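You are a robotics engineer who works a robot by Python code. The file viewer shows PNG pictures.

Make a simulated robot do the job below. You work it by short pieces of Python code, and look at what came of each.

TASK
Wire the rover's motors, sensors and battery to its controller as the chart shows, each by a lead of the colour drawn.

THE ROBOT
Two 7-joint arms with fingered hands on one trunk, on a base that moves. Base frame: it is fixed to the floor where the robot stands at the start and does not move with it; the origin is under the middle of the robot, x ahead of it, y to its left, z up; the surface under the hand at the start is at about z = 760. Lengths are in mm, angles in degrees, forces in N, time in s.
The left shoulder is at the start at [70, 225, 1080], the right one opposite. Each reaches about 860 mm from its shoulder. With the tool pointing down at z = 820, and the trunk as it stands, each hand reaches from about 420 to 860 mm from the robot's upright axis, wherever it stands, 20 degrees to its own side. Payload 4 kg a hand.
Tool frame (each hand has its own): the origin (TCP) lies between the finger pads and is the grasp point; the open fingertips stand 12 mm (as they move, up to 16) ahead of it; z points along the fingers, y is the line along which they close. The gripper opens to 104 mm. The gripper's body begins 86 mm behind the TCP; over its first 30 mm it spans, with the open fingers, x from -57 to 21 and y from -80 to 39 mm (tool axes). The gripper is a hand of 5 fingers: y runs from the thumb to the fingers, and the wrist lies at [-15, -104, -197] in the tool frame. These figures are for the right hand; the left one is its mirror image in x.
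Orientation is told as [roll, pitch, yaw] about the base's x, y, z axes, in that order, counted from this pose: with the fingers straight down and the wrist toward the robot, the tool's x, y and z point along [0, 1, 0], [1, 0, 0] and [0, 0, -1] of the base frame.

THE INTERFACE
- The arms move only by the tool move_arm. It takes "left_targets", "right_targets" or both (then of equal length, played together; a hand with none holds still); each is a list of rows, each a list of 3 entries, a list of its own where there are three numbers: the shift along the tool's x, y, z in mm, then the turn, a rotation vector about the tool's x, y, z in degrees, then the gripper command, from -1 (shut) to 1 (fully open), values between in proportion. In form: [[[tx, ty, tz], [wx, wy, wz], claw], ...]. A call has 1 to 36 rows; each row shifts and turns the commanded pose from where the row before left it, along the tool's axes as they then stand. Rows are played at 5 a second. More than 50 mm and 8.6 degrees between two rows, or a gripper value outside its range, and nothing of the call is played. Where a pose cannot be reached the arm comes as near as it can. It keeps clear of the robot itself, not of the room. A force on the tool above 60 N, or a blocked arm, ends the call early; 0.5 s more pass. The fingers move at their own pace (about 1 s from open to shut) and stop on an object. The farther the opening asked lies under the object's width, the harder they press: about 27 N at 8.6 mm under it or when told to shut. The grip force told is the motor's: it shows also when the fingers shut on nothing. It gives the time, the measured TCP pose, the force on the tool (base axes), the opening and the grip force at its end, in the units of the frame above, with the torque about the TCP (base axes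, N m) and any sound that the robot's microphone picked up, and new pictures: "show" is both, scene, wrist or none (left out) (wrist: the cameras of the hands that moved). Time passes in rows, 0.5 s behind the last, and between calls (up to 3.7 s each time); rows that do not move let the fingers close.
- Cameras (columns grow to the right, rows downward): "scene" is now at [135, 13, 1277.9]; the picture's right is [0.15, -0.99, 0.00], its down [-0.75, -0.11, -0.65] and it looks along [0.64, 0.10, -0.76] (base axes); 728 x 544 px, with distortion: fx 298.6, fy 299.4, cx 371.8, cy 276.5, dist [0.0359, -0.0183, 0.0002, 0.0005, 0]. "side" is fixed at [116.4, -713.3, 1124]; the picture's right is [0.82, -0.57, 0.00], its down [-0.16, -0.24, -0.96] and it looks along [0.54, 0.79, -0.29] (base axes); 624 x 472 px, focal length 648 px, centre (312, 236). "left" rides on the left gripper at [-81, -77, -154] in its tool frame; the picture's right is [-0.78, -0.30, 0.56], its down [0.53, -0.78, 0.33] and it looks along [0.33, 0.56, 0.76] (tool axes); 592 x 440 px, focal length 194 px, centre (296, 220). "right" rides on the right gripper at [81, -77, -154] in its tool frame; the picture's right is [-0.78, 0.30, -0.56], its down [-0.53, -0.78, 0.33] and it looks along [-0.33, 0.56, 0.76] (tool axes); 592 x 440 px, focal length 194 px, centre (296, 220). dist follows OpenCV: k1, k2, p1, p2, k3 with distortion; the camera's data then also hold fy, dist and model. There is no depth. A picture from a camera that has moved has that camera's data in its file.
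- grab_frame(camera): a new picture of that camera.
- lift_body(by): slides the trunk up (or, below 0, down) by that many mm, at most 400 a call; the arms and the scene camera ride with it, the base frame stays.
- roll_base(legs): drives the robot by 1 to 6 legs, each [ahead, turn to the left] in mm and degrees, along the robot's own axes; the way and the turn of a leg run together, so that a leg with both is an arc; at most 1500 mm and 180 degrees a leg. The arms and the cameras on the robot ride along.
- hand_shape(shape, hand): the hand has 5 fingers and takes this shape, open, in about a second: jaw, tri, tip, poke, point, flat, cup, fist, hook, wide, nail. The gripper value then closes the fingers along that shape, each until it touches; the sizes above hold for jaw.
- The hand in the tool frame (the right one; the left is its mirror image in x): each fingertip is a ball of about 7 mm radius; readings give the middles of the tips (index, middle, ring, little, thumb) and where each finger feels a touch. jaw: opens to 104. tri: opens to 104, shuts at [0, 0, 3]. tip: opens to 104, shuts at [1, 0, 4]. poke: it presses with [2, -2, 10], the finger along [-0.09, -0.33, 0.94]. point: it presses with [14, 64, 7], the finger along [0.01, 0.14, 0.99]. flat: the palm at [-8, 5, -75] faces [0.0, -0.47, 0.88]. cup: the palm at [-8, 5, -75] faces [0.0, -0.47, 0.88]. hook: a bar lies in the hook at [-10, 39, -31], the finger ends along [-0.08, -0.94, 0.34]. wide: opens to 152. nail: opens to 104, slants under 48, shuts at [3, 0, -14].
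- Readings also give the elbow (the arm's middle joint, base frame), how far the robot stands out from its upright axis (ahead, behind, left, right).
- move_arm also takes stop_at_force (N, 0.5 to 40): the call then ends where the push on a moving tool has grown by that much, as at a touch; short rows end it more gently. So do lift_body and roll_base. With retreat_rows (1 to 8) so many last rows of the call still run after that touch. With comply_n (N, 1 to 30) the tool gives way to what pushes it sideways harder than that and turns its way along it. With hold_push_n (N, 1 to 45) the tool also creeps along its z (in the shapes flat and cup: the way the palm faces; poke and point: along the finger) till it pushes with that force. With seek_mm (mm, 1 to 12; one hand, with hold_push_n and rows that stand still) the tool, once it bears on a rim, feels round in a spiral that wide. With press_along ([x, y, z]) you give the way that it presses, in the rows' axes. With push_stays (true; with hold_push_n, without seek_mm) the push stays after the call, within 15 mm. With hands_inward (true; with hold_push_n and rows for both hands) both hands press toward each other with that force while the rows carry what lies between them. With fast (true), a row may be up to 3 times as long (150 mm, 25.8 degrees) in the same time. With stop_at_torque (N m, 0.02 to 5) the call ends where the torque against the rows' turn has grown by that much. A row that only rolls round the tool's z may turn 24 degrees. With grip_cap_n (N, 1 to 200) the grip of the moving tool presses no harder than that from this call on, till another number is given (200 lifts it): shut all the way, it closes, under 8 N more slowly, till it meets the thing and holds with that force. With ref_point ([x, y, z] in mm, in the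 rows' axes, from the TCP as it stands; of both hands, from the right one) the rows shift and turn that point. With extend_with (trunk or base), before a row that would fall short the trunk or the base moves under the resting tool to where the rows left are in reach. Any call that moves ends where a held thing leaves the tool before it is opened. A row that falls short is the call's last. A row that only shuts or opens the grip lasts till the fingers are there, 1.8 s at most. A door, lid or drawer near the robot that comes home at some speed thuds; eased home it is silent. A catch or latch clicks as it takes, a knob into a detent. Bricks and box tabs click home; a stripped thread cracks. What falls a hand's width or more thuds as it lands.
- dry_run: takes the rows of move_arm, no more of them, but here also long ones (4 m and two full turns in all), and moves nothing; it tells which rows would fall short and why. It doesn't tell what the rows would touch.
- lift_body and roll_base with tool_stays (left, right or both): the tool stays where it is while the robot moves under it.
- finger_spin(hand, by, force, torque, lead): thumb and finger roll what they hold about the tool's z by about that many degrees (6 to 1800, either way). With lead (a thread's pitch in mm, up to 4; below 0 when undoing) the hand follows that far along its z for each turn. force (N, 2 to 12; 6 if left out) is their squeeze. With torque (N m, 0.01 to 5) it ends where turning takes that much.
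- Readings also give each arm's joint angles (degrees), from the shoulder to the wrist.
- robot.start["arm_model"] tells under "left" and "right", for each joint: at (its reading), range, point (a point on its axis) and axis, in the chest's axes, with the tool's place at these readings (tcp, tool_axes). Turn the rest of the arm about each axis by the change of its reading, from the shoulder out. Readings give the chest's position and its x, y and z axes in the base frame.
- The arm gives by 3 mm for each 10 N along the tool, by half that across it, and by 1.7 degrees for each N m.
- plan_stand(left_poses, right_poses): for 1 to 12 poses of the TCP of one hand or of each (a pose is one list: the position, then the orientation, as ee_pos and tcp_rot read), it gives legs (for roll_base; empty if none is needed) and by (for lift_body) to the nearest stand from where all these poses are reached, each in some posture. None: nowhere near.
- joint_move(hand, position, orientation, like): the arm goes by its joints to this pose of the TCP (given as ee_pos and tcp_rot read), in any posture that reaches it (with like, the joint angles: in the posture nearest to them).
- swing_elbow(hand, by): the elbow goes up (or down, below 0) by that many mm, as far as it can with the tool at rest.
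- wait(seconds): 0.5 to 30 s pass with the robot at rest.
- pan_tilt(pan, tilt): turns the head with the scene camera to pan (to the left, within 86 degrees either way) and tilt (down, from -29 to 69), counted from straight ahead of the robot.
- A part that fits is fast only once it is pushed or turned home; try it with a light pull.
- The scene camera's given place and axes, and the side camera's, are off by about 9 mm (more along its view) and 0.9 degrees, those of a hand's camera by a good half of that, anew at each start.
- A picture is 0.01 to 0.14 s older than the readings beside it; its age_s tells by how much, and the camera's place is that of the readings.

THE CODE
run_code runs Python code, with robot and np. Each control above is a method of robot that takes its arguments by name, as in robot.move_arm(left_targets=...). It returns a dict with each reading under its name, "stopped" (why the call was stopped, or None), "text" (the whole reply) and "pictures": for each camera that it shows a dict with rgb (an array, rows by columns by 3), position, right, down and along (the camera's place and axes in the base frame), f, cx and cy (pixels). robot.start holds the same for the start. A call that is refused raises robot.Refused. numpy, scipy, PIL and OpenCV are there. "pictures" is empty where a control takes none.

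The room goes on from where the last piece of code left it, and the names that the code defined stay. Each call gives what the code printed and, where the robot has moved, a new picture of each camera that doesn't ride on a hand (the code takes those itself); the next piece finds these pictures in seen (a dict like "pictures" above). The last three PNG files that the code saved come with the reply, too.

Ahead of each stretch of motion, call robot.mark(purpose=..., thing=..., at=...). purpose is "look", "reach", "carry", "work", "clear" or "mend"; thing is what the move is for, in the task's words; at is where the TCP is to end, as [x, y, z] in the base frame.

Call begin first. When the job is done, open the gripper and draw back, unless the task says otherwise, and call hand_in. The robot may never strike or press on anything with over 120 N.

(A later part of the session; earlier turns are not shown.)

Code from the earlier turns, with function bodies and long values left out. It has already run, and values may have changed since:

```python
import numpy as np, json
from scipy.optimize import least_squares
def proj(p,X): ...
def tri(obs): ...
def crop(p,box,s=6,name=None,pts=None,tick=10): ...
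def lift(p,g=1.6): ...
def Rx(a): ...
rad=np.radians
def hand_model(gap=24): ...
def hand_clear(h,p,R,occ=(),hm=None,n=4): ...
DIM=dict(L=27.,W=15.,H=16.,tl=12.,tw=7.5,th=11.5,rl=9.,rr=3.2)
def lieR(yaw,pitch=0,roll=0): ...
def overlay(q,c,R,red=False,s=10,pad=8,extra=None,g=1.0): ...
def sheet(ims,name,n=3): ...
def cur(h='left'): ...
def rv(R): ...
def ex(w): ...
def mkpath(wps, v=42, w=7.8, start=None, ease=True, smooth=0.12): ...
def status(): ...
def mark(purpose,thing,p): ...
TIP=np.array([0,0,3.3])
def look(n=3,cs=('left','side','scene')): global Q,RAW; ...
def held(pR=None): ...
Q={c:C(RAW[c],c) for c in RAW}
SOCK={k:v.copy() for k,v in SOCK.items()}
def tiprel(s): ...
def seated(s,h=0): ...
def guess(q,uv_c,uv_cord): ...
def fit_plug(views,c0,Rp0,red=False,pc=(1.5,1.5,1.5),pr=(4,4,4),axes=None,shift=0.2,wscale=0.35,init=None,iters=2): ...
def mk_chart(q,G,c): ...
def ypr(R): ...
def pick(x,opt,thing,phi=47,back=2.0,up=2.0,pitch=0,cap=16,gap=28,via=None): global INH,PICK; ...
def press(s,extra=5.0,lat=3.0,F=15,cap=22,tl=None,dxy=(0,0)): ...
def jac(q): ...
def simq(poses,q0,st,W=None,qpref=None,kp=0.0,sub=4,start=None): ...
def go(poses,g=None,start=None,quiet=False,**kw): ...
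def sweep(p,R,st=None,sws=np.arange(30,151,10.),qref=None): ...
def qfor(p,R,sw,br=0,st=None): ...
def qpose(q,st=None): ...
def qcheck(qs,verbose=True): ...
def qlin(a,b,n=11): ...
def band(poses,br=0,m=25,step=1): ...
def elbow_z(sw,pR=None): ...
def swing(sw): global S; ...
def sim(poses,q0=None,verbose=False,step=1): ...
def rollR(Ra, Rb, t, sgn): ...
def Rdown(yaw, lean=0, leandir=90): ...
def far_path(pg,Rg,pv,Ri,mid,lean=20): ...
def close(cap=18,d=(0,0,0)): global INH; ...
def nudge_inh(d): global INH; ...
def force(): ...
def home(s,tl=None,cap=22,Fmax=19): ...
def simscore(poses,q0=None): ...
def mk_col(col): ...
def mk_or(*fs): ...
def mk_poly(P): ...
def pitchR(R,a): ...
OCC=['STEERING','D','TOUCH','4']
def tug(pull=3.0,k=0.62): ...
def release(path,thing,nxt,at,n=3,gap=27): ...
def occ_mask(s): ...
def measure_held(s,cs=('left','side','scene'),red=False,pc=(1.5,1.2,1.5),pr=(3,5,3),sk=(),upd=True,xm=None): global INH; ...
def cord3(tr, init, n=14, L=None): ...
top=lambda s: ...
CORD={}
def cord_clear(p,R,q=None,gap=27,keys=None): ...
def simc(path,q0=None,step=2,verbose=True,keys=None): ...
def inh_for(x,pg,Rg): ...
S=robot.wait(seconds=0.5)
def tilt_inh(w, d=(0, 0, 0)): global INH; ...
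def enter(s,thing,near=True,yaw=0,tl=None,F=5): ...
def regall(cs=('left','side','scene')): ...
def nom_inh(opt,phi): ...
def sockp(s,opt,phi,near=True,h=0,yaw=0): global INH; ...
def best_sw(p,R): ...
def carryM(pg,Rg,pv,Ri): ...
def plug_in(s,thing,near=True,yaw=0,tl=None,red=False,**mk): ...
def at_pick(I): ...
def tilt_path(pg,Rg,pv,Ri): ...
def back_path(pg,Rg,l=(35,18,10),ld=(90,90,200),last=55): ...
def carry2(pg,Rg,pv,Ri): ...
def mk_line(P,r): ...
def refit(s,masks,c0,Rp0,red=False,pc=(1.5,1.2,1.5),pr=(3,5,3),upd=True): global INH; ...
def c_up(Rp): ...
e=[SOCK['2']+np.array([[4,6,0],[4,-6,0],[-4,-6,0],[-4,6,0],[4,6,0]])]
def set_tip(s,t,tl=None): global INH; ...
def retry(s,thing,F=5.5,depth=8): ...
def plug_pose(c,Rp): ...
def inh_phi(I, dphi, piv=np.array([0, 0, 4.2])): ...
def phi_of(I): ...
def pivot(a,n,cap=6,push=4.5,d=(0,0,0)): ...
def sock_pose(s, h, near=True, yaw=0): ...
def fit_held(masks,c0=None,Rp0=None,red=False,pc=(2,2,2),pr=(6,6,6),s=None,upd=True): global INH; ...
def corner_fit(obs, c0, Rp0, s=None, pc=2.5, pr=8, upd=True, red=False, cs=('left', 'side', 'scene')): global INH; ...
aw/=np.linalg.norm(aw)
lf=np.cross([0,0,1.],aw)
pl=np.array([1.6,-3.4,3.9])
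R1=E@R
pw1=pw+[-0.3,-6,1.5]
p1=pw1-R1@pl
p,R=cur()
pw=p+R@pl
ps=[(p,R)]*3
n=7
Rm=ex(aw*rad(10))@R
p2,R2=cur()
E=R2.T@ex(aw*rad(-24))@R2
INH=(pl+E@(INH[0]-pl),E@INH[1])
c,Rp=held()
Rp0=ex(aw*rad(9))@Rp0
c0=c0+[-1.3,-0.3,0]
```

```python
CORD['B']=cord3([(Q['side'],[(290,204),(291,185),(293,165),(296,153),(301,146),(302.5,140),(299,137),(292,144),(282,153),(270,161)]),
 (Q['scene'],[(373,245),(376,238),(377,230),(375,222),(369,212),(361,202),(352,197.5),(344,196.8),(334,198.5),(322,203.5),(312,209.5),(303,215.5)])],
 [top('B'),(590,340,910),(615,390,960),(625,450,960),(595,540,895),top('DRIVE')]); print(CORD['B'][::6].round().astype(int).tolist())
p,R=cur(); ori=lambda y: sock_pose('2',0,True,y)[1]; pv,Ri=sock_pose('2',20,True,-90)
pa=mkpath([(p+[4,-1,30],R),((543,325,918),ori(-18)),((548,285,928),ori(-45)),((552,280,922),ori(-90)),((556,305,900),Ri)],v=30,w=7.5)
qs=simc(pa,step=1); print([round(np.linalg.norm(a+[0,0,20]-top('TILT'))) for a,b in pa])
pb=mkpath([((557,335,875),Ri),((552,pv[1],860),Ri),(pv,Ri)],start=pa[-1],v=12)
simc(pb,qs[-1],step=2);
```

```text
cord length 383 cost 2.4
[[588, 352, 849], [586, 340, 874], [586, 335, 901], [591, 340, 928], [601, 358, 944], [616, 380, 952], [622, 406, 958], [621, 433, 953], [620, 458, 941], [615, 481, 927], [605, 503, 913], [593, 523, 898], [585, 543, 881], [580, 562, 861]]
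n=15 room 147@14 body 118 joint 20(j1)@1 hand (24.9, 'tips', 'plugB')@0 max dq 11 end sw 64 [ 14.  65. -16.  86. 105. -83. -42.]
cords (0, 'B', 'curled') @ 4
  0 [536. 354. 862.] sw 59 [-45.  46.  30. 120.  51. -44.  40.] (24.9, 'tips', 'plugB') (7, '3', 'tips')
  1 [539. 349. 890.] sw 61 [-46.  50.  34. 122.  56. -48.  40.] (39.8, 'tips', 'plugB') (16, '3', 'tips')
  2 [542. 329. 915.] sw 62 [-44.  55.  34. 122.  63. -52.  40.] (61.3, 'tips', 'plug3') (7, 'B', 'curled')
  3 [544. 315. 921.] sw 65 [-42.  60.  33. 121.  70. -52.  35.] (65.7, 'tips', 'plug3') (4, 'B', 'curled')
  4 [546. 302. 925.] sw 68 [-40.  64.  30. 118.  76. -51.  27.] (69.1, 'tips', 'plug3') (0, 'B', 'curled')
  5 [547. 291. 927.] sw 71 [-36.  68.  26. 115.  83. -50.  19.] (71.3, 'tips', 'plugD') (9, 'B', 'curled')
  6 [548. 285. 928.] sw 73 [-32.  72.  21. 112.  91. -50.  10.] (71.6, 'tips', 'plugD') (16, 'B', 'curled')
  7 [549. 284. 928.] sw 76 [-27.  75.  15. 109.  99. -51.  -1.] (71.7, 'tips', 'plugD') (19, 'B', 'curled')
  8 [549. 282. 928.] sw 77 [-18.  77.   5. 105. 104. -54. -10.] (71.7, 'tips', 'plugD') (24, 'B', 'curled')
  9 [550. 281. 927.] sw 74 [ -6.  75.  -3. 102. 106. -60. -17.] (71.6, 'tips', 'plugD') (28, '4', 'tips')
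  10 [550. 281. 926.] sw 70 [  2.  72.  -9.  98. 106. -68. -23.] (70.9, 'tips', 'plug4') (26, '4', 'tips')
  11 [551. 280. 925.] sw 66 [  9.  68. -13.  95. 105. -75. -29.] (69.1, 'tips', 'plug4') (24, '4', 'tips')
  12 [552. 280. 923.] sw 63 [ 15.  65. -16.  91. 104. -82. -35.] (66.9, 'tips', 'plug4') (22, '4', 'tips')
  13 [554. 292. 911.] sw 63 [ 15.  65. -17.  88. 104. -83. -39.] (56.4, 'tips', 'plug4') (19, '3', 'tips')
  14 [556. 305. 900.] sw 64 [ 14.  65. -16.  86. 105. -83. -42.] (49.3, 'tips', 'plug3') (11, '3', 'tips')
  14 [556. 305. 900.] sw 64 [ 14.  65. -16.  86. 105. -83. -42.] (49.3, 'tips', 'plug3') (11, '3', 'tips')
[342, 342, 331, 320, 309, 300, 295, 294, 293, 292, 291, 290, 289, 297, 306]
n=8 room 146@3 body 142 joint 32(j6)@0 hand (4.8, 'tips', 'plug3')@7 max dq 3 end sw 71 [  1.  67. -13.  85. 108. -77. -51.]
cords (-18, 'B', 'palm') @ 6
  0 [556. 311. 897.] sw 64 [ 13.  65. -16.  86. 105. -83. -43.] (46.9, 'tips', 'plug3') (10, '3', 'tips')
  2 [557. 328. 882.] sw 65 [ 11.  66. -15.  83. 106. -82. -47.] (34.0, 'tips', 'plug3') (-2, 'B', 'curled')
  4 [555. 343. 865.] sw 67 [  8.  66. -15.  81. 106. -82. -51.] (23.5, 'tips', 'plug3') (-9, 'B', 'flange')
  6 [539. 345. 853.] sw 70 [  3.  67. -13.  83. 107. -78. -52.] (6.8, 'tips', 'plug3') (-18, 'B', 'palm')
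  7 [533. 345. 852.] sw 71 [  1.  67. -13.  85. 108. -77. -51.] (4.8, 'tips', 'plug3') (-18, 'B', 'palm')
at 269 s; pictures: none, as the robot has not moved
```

```python
import inspect
status()
print(len(pa),len(pb))
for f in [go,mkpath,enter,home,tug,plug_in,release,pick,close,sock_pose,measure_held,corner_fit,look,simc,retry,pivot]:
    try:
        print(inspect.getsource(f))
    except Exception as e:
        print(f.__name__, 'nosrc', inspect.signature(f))
```

```text
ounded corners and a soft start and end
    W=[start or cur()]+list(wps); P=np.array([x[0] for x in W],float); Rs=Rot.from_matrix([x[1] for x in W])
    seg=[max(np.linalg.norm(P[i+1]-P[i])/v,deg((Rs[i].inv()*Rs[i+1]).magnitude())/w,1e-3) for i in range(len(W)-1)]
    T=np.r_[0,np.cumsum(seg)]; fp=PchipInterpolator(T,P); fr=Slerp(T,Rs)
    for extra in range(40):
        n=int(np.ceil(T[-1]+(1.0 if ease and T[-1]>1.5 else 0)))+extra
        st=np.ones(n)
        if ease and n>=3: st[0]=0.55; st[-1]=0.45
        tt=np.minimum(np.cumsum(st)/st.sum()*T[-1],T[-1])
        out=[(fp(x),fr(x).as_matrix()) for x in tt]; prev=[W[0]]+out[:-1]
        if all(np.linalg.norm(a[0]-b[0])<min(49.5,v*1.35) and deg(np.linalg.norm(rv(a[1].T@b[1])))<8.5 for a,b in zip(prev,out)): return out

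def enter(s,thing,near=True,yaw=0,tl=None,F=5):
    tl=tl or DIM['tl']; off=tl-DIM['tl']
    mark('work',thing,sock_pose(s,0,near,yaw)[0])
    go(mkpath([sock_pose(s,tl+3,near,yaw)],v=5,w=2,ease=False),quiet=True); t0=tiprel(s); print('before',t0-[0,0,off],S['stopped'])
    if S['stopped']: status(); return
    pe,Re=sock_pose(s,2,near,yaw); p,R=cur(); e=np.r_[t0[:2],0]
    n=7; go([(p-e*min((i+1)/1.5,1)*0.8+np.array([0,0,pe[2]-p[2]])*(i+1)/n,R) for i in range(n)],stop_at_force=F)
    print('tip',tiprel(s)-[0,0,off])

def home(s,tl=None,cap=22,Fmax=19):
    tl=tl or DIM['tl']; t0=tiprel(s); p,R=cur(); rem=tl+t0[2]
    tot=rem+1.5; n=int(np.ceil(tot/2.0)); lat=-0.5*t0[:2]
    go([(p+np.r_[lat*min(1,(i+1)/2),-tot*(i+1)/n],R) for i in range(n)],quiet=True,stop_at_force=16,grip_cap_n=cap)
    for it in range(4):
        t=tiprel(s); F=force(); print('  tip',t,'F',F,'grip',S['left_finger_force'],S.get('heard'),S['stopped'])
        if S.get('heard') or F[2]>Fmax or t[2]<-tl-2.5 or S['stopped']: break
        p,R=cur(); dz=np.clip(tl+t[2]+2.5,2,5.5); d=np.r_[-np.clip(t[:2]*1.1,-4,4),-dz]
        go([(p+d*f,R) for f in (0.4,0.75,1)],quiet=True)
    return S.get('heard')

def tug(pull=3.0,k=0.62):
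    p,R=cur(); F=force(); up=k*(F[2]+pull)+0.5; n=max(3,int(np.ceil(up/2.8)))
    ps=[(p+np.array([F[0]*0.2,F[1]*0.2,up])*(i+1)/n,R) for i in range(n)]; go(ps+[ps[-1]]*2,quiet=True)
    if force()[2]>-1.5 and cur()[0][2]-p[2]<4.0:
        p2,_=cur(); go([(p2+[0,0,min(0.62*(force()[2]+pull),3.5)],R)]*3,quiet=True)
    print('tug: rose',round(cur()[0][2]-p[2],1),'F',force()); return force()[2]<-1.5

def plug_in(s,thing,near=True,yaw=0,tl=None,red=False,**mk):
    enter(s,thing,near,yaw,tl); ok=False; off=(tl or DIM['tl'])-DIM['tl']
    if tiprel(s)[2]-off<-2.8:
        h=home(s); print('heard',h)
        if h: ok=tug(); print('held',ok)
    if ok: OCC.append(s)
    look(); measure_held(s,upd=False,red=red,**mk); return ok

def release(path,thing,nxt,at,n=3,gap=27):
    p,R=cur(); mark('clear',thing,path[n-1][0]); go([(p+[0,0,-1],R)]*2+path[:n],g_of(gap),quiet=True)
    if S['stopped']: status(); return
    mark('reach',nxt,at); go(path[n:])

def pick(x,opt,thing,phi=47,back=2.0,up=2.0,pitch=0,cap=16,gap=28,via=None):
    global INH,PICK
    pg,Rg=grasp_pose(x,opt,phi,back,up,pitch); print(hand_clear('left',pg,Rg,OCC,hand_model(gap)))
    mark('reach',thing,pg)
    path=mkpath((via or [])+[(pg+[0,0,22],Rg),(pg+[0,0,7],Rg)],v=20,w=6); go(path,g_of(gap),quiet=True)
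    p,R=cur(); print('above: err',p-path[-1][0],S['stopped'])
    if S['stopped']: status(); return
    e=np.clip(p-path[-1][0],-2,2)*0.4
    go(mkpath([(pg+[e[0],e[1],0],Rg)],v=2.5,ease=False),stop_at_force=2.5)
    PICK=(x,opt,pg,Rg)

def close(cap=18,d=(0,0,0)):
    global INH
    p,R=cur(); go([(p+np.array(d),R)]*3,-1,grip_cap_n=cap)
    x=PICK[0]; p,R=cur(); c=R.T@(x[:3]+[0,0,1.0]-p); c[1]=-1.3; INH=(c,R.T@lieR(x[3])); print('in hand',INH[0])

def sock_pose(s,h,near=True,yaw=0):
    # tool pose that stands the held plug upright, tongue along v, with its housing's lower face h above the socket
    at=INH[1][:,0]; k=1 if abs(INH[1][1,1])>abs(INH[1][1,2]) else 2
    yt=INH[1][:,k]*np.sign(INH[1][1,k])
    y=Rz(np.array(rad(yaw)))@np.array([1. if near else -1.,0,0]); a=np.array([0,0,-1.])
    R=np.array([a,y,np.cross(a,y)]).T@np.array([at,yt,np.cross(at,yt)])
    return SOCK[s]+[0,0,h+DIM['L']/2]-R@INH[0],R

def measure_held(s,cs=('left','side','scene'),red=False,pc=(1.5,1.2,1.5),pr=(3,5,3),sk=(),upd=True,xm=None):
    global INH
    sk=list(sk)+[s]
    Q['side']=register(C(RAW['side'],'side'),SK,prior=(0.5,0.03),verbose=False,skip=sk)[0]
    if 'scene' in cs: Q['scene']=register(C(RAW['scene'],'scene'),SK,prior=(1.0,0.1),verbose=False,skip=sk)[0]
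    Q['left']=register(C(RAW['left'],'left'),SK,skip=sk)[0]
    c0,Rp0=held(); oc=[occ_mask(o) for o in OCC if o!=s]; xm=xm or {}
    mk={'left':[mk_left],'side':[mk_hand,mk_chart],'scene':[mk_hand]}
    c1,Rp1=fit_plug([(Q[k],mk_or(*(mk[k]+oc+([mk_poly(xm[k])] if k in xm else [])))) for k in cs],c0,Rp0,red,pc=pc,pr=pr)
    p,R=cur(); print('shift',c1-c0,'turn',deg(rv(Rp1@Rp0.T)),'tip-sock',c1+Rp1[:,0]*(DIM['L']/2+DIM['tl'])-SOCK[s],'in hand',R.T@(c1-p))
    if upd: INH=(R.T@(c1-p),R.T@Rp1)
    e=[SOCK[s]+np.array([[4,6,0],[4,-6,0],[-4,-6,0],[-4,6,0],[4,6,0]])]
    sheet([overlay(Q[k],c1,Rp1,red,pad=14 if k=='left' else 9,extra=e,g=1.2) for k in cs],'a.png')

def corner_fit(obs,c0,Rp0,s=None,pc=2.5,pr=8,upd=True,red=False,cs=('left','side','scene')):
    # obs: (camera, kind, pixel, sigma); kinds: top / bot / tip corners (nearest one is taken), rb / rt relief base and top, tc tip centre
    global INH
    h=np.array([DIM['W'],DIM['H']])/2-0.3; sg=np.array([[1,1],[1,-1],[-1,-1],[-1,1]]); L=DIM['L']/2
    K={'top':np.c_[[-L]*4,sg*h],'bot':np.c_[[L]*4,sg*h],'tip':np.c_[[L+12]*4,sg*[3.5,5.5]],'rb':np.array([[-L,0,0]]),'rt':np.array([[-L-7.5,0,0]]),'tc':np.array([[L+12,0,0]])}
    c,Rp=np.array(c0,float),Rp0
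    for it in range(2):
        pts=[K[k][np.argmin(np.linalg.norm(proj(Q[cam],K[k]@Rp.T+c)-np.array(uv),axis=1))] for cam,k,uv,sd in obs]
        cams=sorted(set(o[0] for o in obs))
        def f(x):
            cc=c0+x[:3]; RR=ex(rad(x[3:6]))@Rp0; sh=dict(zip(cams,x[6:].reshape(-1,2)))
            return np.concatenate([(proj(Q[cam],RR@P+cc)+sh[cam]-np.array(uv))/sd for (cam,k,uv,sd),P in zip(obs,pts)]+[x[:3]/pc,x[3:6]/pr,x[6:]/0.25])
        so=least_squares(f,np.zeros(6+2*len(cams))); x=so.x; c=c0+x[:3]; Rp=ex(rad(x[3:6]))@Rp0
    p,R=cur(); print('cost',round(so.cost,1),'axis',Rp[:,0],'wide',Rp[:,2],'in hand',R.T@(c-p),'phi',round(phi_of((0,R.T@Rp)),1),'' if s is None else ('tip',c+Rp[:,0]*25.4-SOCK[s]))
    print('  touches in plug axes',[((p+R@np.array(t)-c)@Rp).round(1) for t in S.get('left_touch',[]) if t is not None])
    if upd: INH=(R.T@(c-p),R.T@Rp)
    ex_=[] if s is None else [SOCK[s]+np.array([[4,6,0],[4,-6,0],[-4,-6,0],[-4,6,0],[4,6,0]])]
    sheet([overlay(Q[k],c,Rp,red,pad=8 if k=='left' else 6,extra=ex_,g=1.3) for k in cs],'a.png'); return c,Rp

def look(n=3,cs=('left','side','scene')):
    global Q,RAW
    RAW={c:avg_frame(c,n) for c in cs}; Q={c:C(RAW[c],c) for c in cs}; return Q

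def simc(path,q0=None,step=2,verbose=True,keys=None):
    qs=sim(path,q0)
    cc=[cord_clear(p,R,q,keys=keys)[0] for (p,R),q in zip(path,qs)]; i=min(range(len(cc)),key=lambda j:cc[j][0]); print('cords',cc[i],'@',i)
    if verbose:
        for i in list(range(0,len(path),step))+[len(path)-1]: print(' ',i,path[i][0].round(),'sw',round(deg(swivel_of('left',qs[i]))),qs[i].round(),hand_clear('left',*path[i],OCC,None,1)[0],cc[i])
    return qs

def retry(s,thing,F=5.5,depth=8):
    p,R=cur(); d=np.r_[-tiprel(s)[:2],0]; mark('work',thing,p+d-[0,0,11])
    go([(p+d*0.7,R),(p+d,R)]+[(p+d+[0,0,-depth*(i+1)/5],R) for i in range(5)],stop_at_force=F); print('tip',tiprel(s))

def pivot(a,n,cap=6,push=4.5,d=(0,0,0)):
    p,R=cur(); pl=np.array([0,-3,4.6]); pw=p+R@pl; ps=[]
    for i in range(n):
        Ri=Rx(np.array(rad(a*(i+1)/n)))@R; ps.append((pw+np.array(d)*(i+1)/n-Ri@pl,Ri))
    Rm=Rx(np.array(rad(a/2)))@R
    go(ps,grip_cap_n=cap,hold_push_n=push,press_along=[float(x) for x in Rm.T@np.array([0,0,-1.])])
at 269 s; pictures: none, as the robot has not moved
```

```python
status()
print(len(pa),len(pb))
qs=simc(pa+pb,step=3)
look(1)
from PIL import Image
for k in ('scene','side','left'):
    Image.fromarray(np.clip(RAW[k]['rgb'],0,255).astype(np.uint8)).resize((RAW[k]['rgb'].shape[1]*2,RAW[k]['rgb'].shape[0]*2),Image.BICUBIC).save(k+'_now.png')
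```

```text
t 268.8 stop: None | p [533.37 354.01 845.4 ] F [ 0.07 -2.09  4.5 ] Tq [-0.05 -0.02 -0.01] gap 0.7 gf 6.0 
  q [-44.5, 44.6, 27.8, 118.7, 49.9, -42.2, 38.8] sw 59 arm clear 148 chest z 1238.6 tips [-0.5, 6.5, 4.7] [1.5, -15.0, 4.2]
   left_touch : [[-0.7, 2.4, 4.6], None, None, None, [2.5, -12.9, 4.4]]
   left joints allow a turn about the tool's z of : [20.0, -130.0]
15 8
n=23 room 146@18 body 118 joint 20(j1)@1 hand (4.8, 'tips', 'plug3')@22 max dq 11 end sw 71 [  1.  67. -13.  85. 108. -77. -51.]
cords (-18, 'B', 'palm') @ 21
  0 [536. 354. 862.] sw 59 [-45.  46.  30. 120.  51. -44.  40.] (24.9, 'tips', 'plugB') (7, '3', 'tips')
  3 [544. 315. 921.] sw 65 [-42.  60.  33. 121.  70. -52.  35.] (65.7, 'tips', 'plug3') (4, 'B', 'curled')
  6 [548. 285. 928.] sw 73 [-32.  72.  21. 112.  91. -50.  10.] (71.6, 'tips', 'plugD') (16, 'B', 'curled')
  9 [550. 281. 927.] sw 74 [ -6.  75.  -3. 102. 106. -60. -17.] (71.6, 'tips', 'plugD') (28, '4', 'tips')
  12 [552. 280. 923.] sw 63 [ 15.  65. -16.  91. 104. -82. -35.] (66.9, 'tips', 'plug4') (22, '4', 'tips')
  15 [556. 311. 897.] sw 64 [ 13.  65. -16.  86. 105. -83. -43.] (46.9, 'tips', 'plug3') (10, '3', 'tips')
  18 [557. 335. 875.] sw 66 [ 10.  66. -15.  82. 106. -82. -49.] (28.9, 'tips', 'plug3') (-5, 'B', 'curled')
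  21 [539. 345. 853.] sw 70 [  3.  67. -13.  83. 107. -78. -52.] (6.8, 'tips', 'plug3') (-18, 'B', 'palm')
  22 [533. 345. 852.] sw 71 [  1.  67. -13.  85. 108. -77. -51.] (4.8, 'tips', 'plug3') (-18, 'B', 'palm')
at 269 s; pictures: scene_now.png, side_now.png, left_now.png
```

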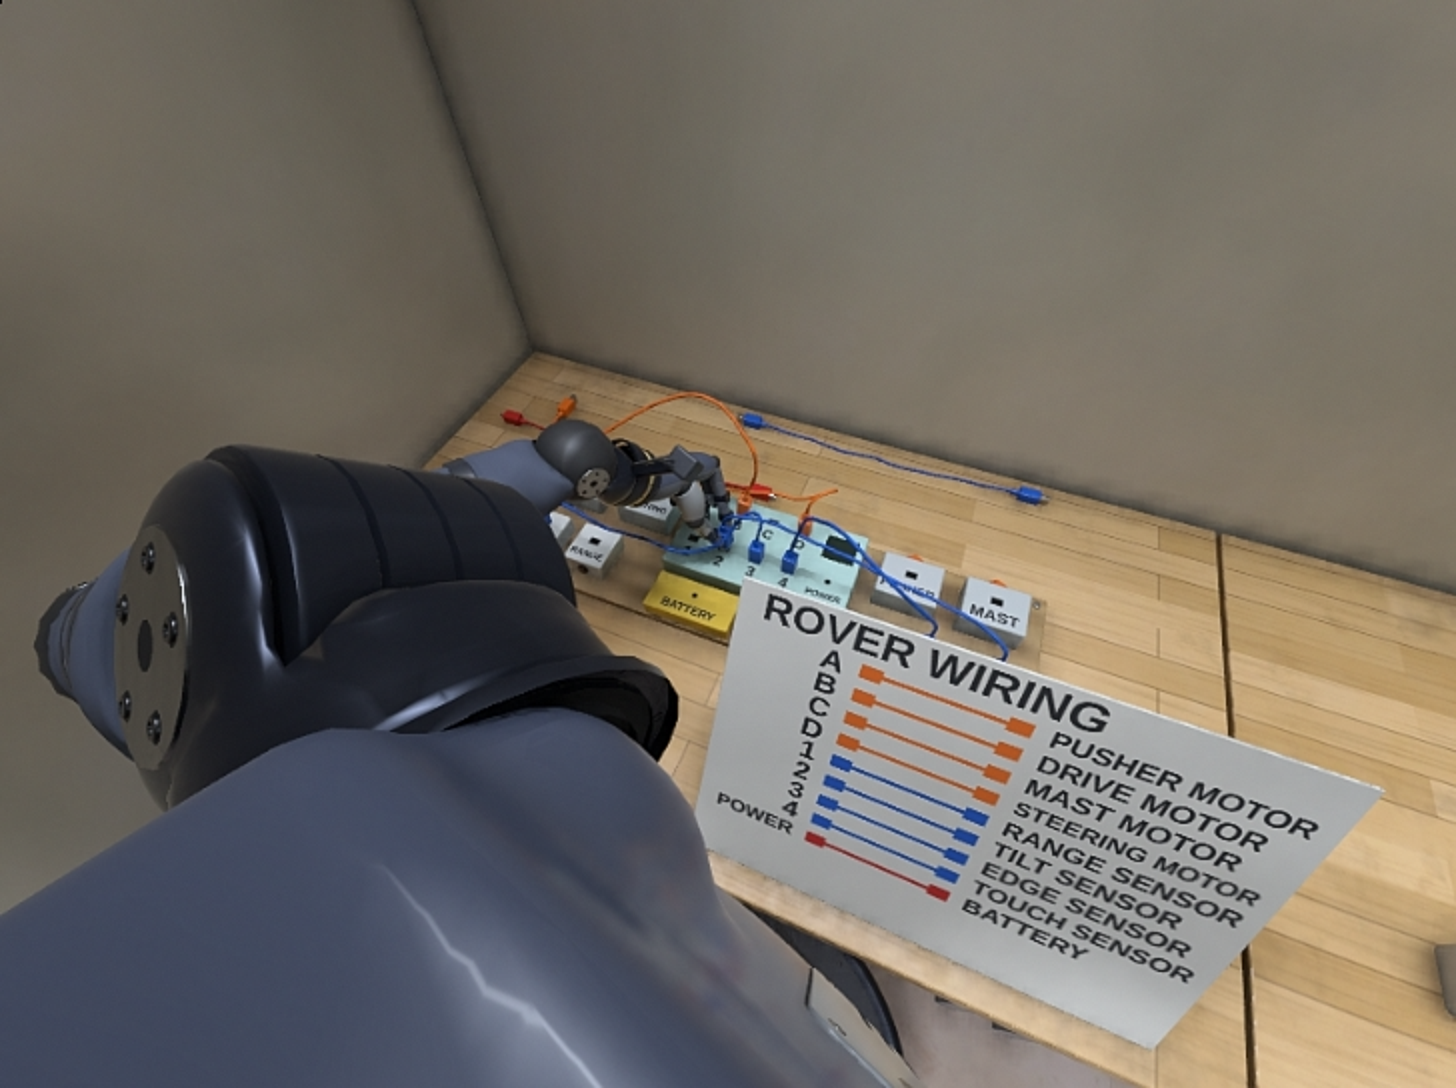

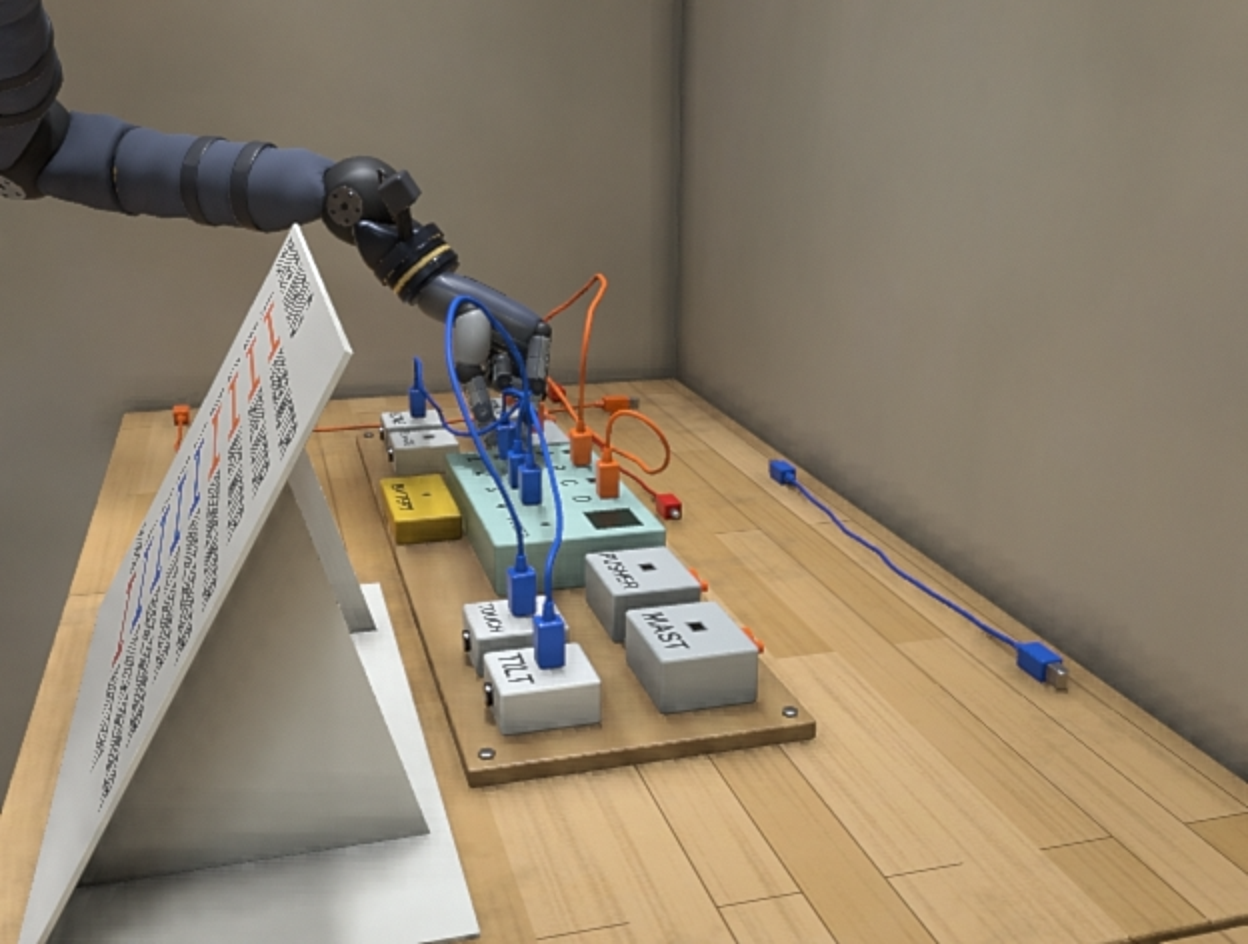

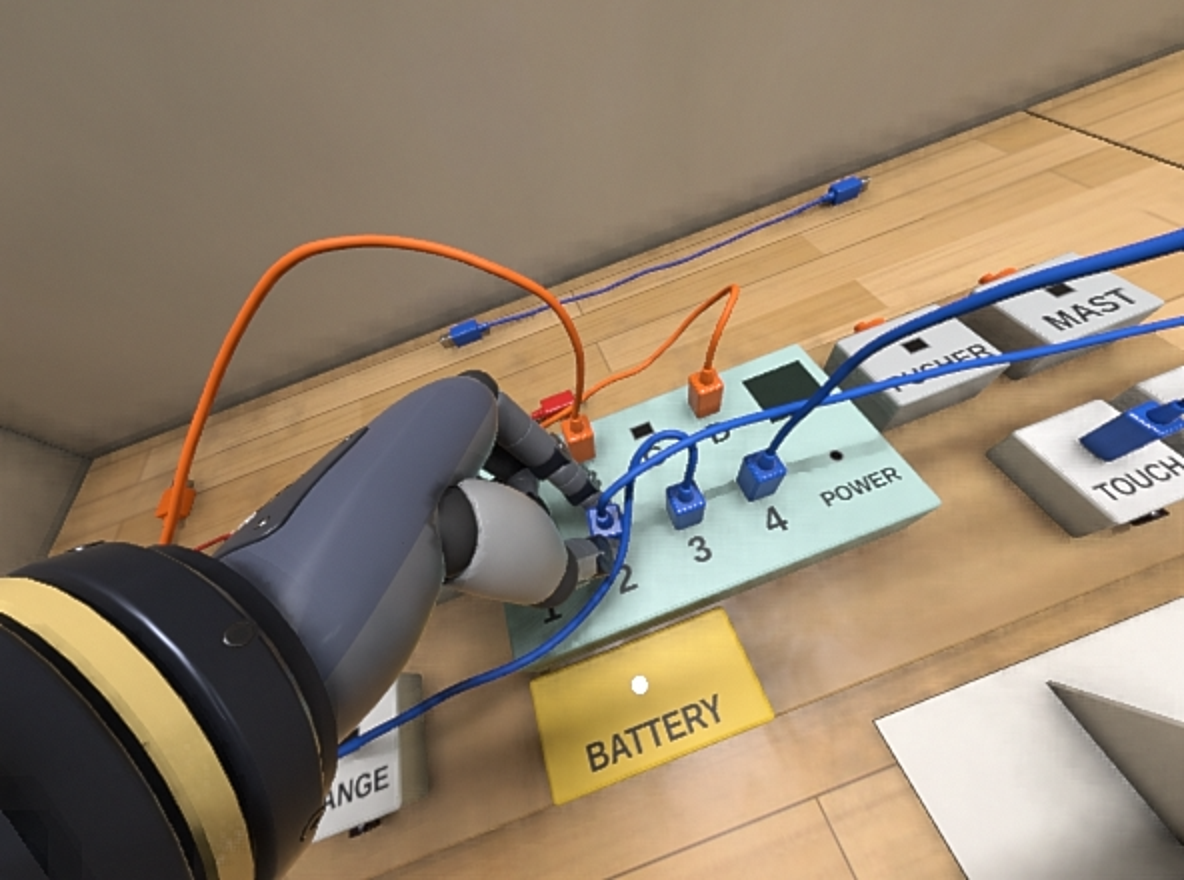

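```python
p,R=cur()
mark('mend','blue lead plug for socket 2',pa[-1][0])
go([(p,R),(p+[0,0,2],R),(p+[0,0,5],R)]+pa,grip_cap_n=20)
look(1)
for k in ('scene','side','left'):
    Image.fromarray(np.clip(RAW[k]['rgb'],0,255).astype(np.uint8)).resize((RAW[k]['rgb'].shape[1]*2,RAW[k]['rgb'].shape[0]*2),Image.BICUBIC).save(k+'_now.png')
```

```text
t 271.3 stop: stopped in row 11 (left hand): the held thing left the tool; the commanded pose is now the measured one | p [547.59 290.02 923.5 ] F [0.16 0.16 0.9 ] Tq [0.   0.02 0.01] gap 0.0 gf 20.4 
  q [-34.2, 69.0, 23.1, 114.4, 84.1, -50.6, 17.3] sw 71 arm clear 164 chest z 1238.2 tips [-5.9, -18.1, -6.1] [5.2, 9.3, -5.4]
   left joints allow a turn about the tool's z of : [180.0, -180.0]
   stopped in row 11 (left hand) : the held thing left the tool; the commanded pose is now the measured one
  err [ -8.41 -14.98  23.5 ] [ 0.72 -0.15 50.79]
at 271 s; pictures: scene, side, scene_now.png, side_now.png, left_now.png
```

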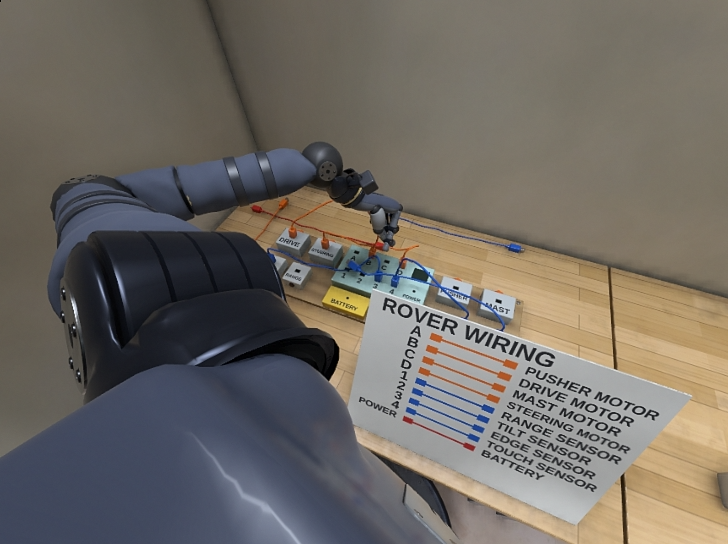

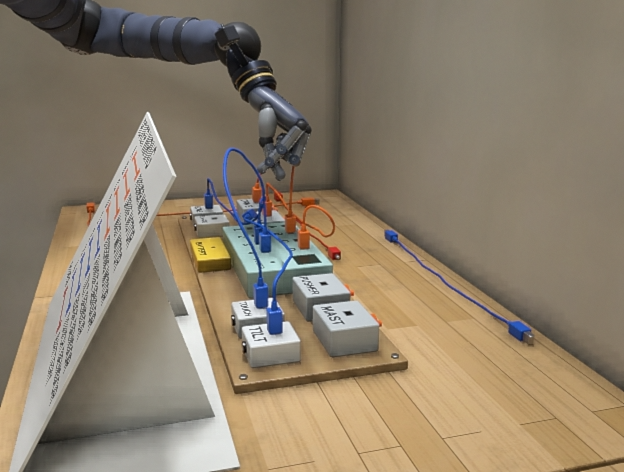

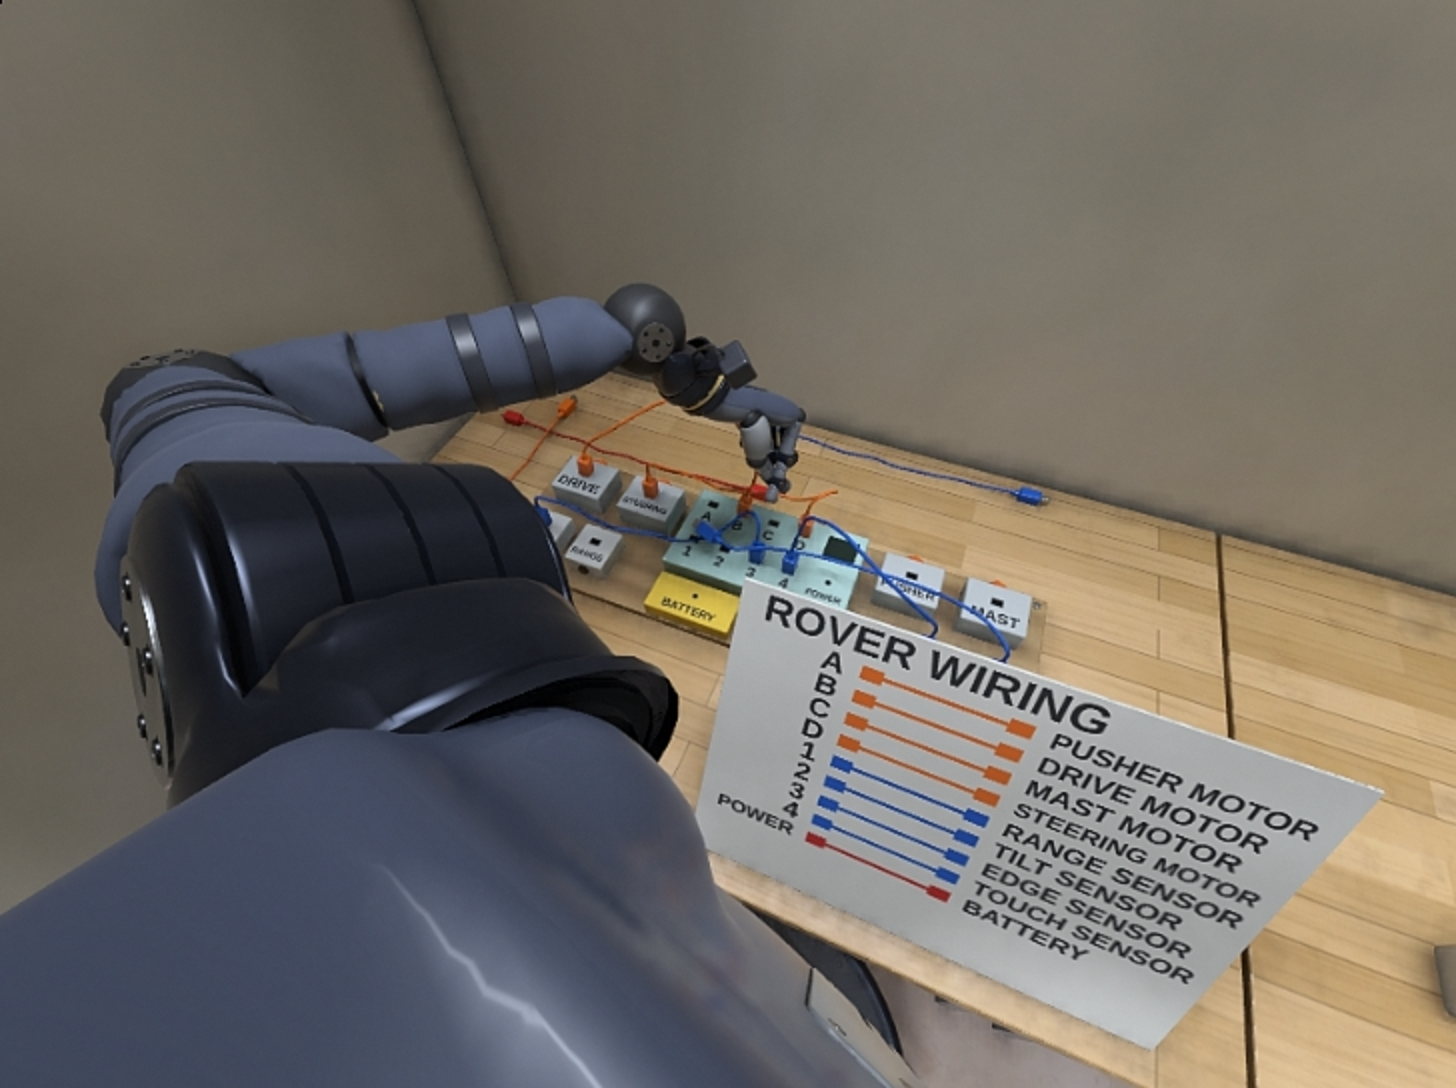

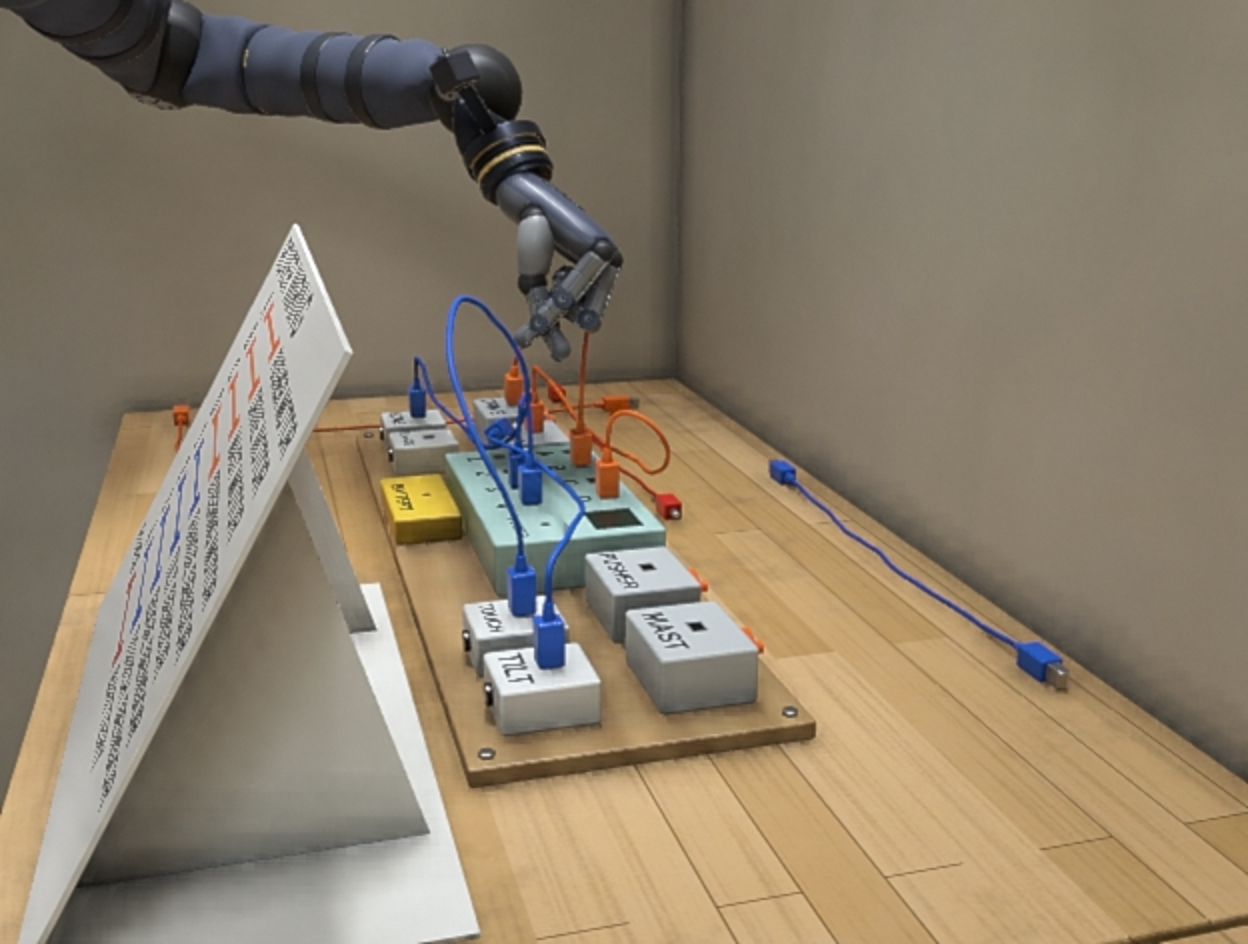

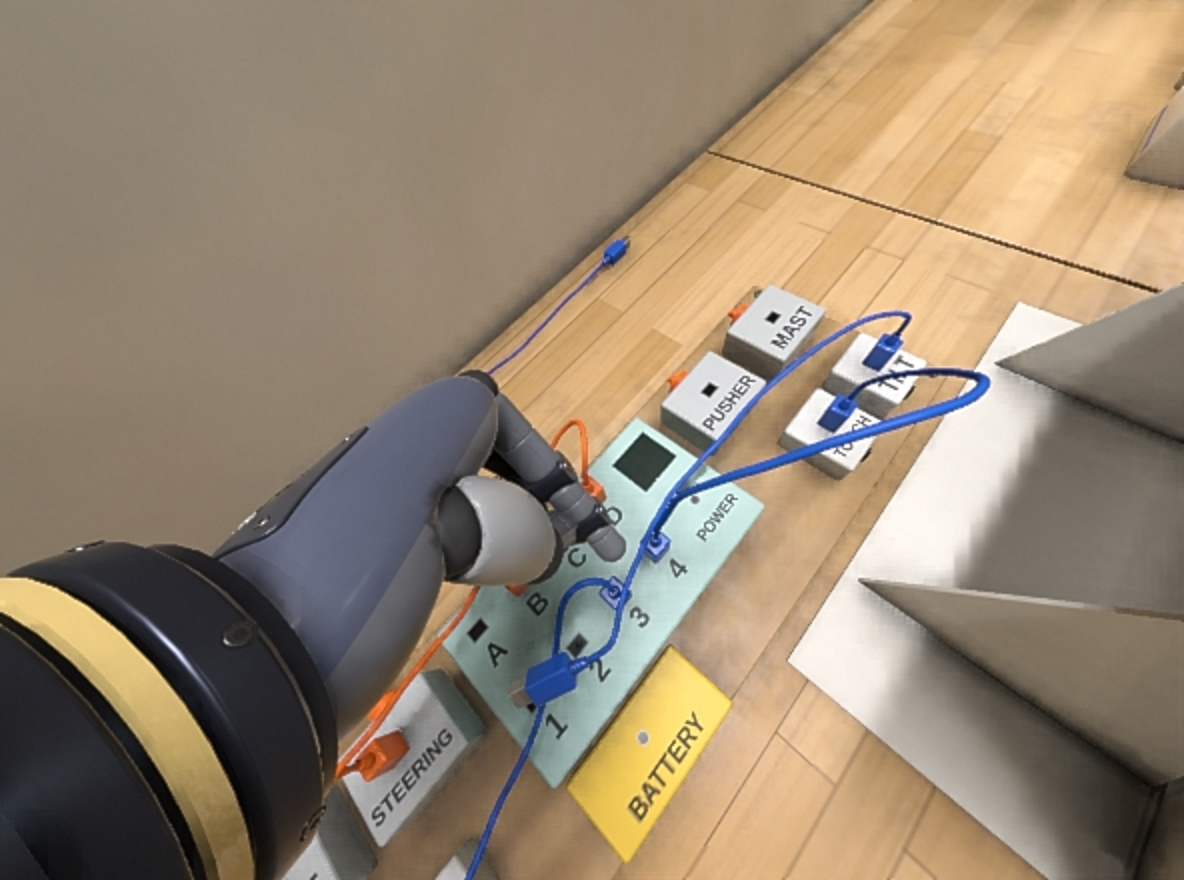

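```python
look(6); 
```

```text
at 271 s; pictures: none, as the robot has not moved
```

```python
regall()
crop(RAW['left'],(245,275,325,375),10,'a.png',tick=5)
crop(RAW['side'],(228,190,288,255),14,'b.png',tick=5)
crop(RAW['scene'],(335,248,405,292),14,'c.png',tick=5)
```

```text
at 271 s; pictures: a.png, b.png, c.png
```

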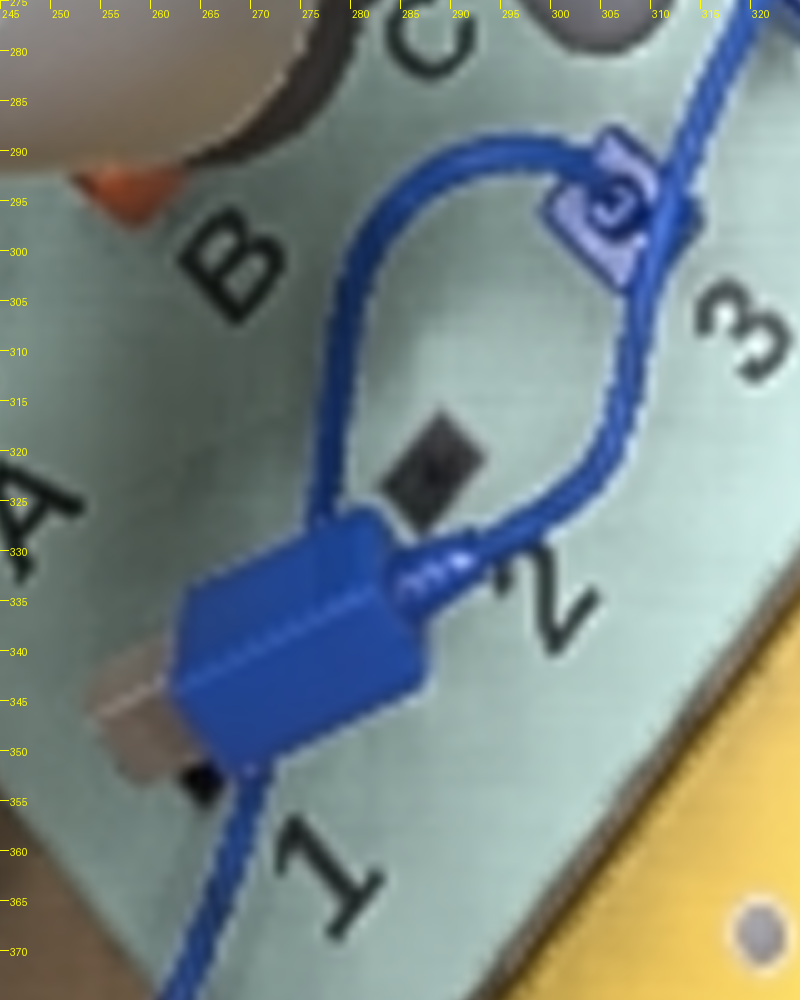

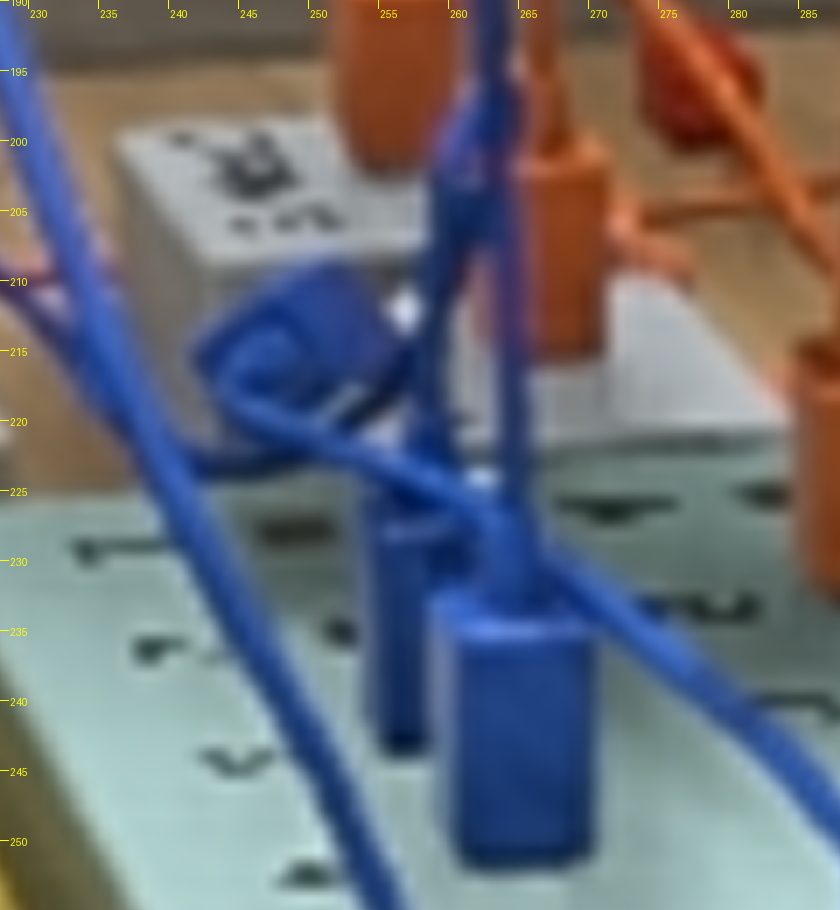

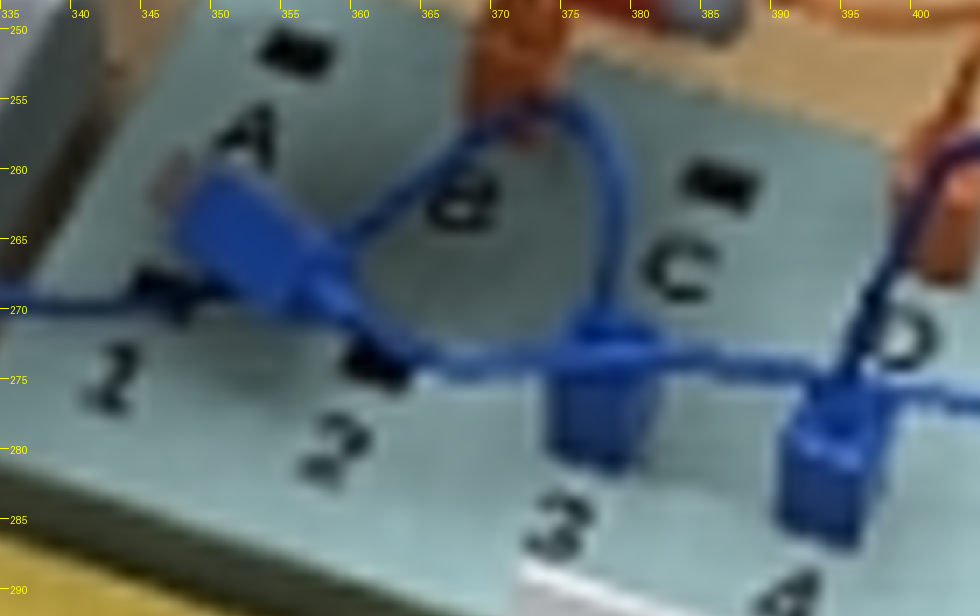

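```python
print(TIP, DIM)
c0=tri([(Q['left'],(275,338.5)),(Q['side'],(249,215)),(Q['scene'],(353,265.2))]); print(c0)
rt=tri([(Q['left'],(292.5,330.3)),(Q['side'],(244.5,217.5)),(Q['scene'],(360,270.5))]); print(rt)
```

```text
[0.  0.  3.3] {'L': 27.8, 'W': 14.5, 'H': 14.0, 'tl': 11.5, 'tw': 7.5, 'th': 11.5, 'rl': 9.0, 'rr': 3.2}
(array([524.33, 371.8 , 841.04]), [array([-0.48,  0.89]), array([ 0.23, -0.17]), array([0.36, 0.29])])
(array([513.83, 349.9 , 843.74]), [array([0.29, 0.64]), array([ 0.8 , -0.31]), array([-0.03,  0.31])])
at 271 s; pictures: none, as the robot has not moved
```

```python
obs=[('left','top',(282,325.5),0.5),('left','top',(283,334),0.6),('left','top',(287.8,343.5),0.5),
     ('left','bot',(263.5,334),0.5),('left','bot',(262,343.3),0.5),('left','bot',(269.5,352.7),0.5),
     ('left','tip',(255,341),0.7),('left','tip',(253.8,346.7),0.6),('left','tip',(258.5,353.7),0.6),('left','rt',(292.5,330.3),0.8),
     ('side','top',(241.7,215.5),0.6),('side','bot',(251.5,208.3),0.6),('side','bot',(256.3,215.5),0.7),
     ('scene','bot',(351.7,259.3),0.6),('scene','bot',(347,265.5),0.6),('scene','top',(359,265.7),0.6),('scene','top',(354.5,271.2),0.6)]
res=[]
for roll in (-45,45):
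    c,Rp=corner_fit(obs,c0[0],lieR(66,5,roll),None,pc=4,pr=25,upd=False); res.append((c,Rp)); print(c,ypr(Rp))
    Image.open('a.png').save('b%d.png'%(roll>0))
```

```text
cost 40.6 axis [ 0.43  0.89 -0.15] wide [-0.53  0.38  0.76] in hand [ 90.02 -50.37  56.49] phi 105.7 
  touches in plug axes []
[524.07 370.19 840.73] [ 64.44   8.61 -39.72]
cost 27.2 axis [ 0.42  0.9  -0.14] wide [ 0.75 -0.25  0.61] in hand [ 89.92 -50.41  56.61] phi 106.0 
  touches in plug axes []
[523.95 370.09 840.67] [65.11  8.22 52.2 ]
at 271 s; pictures: b0.png, a.png, b1.png
```

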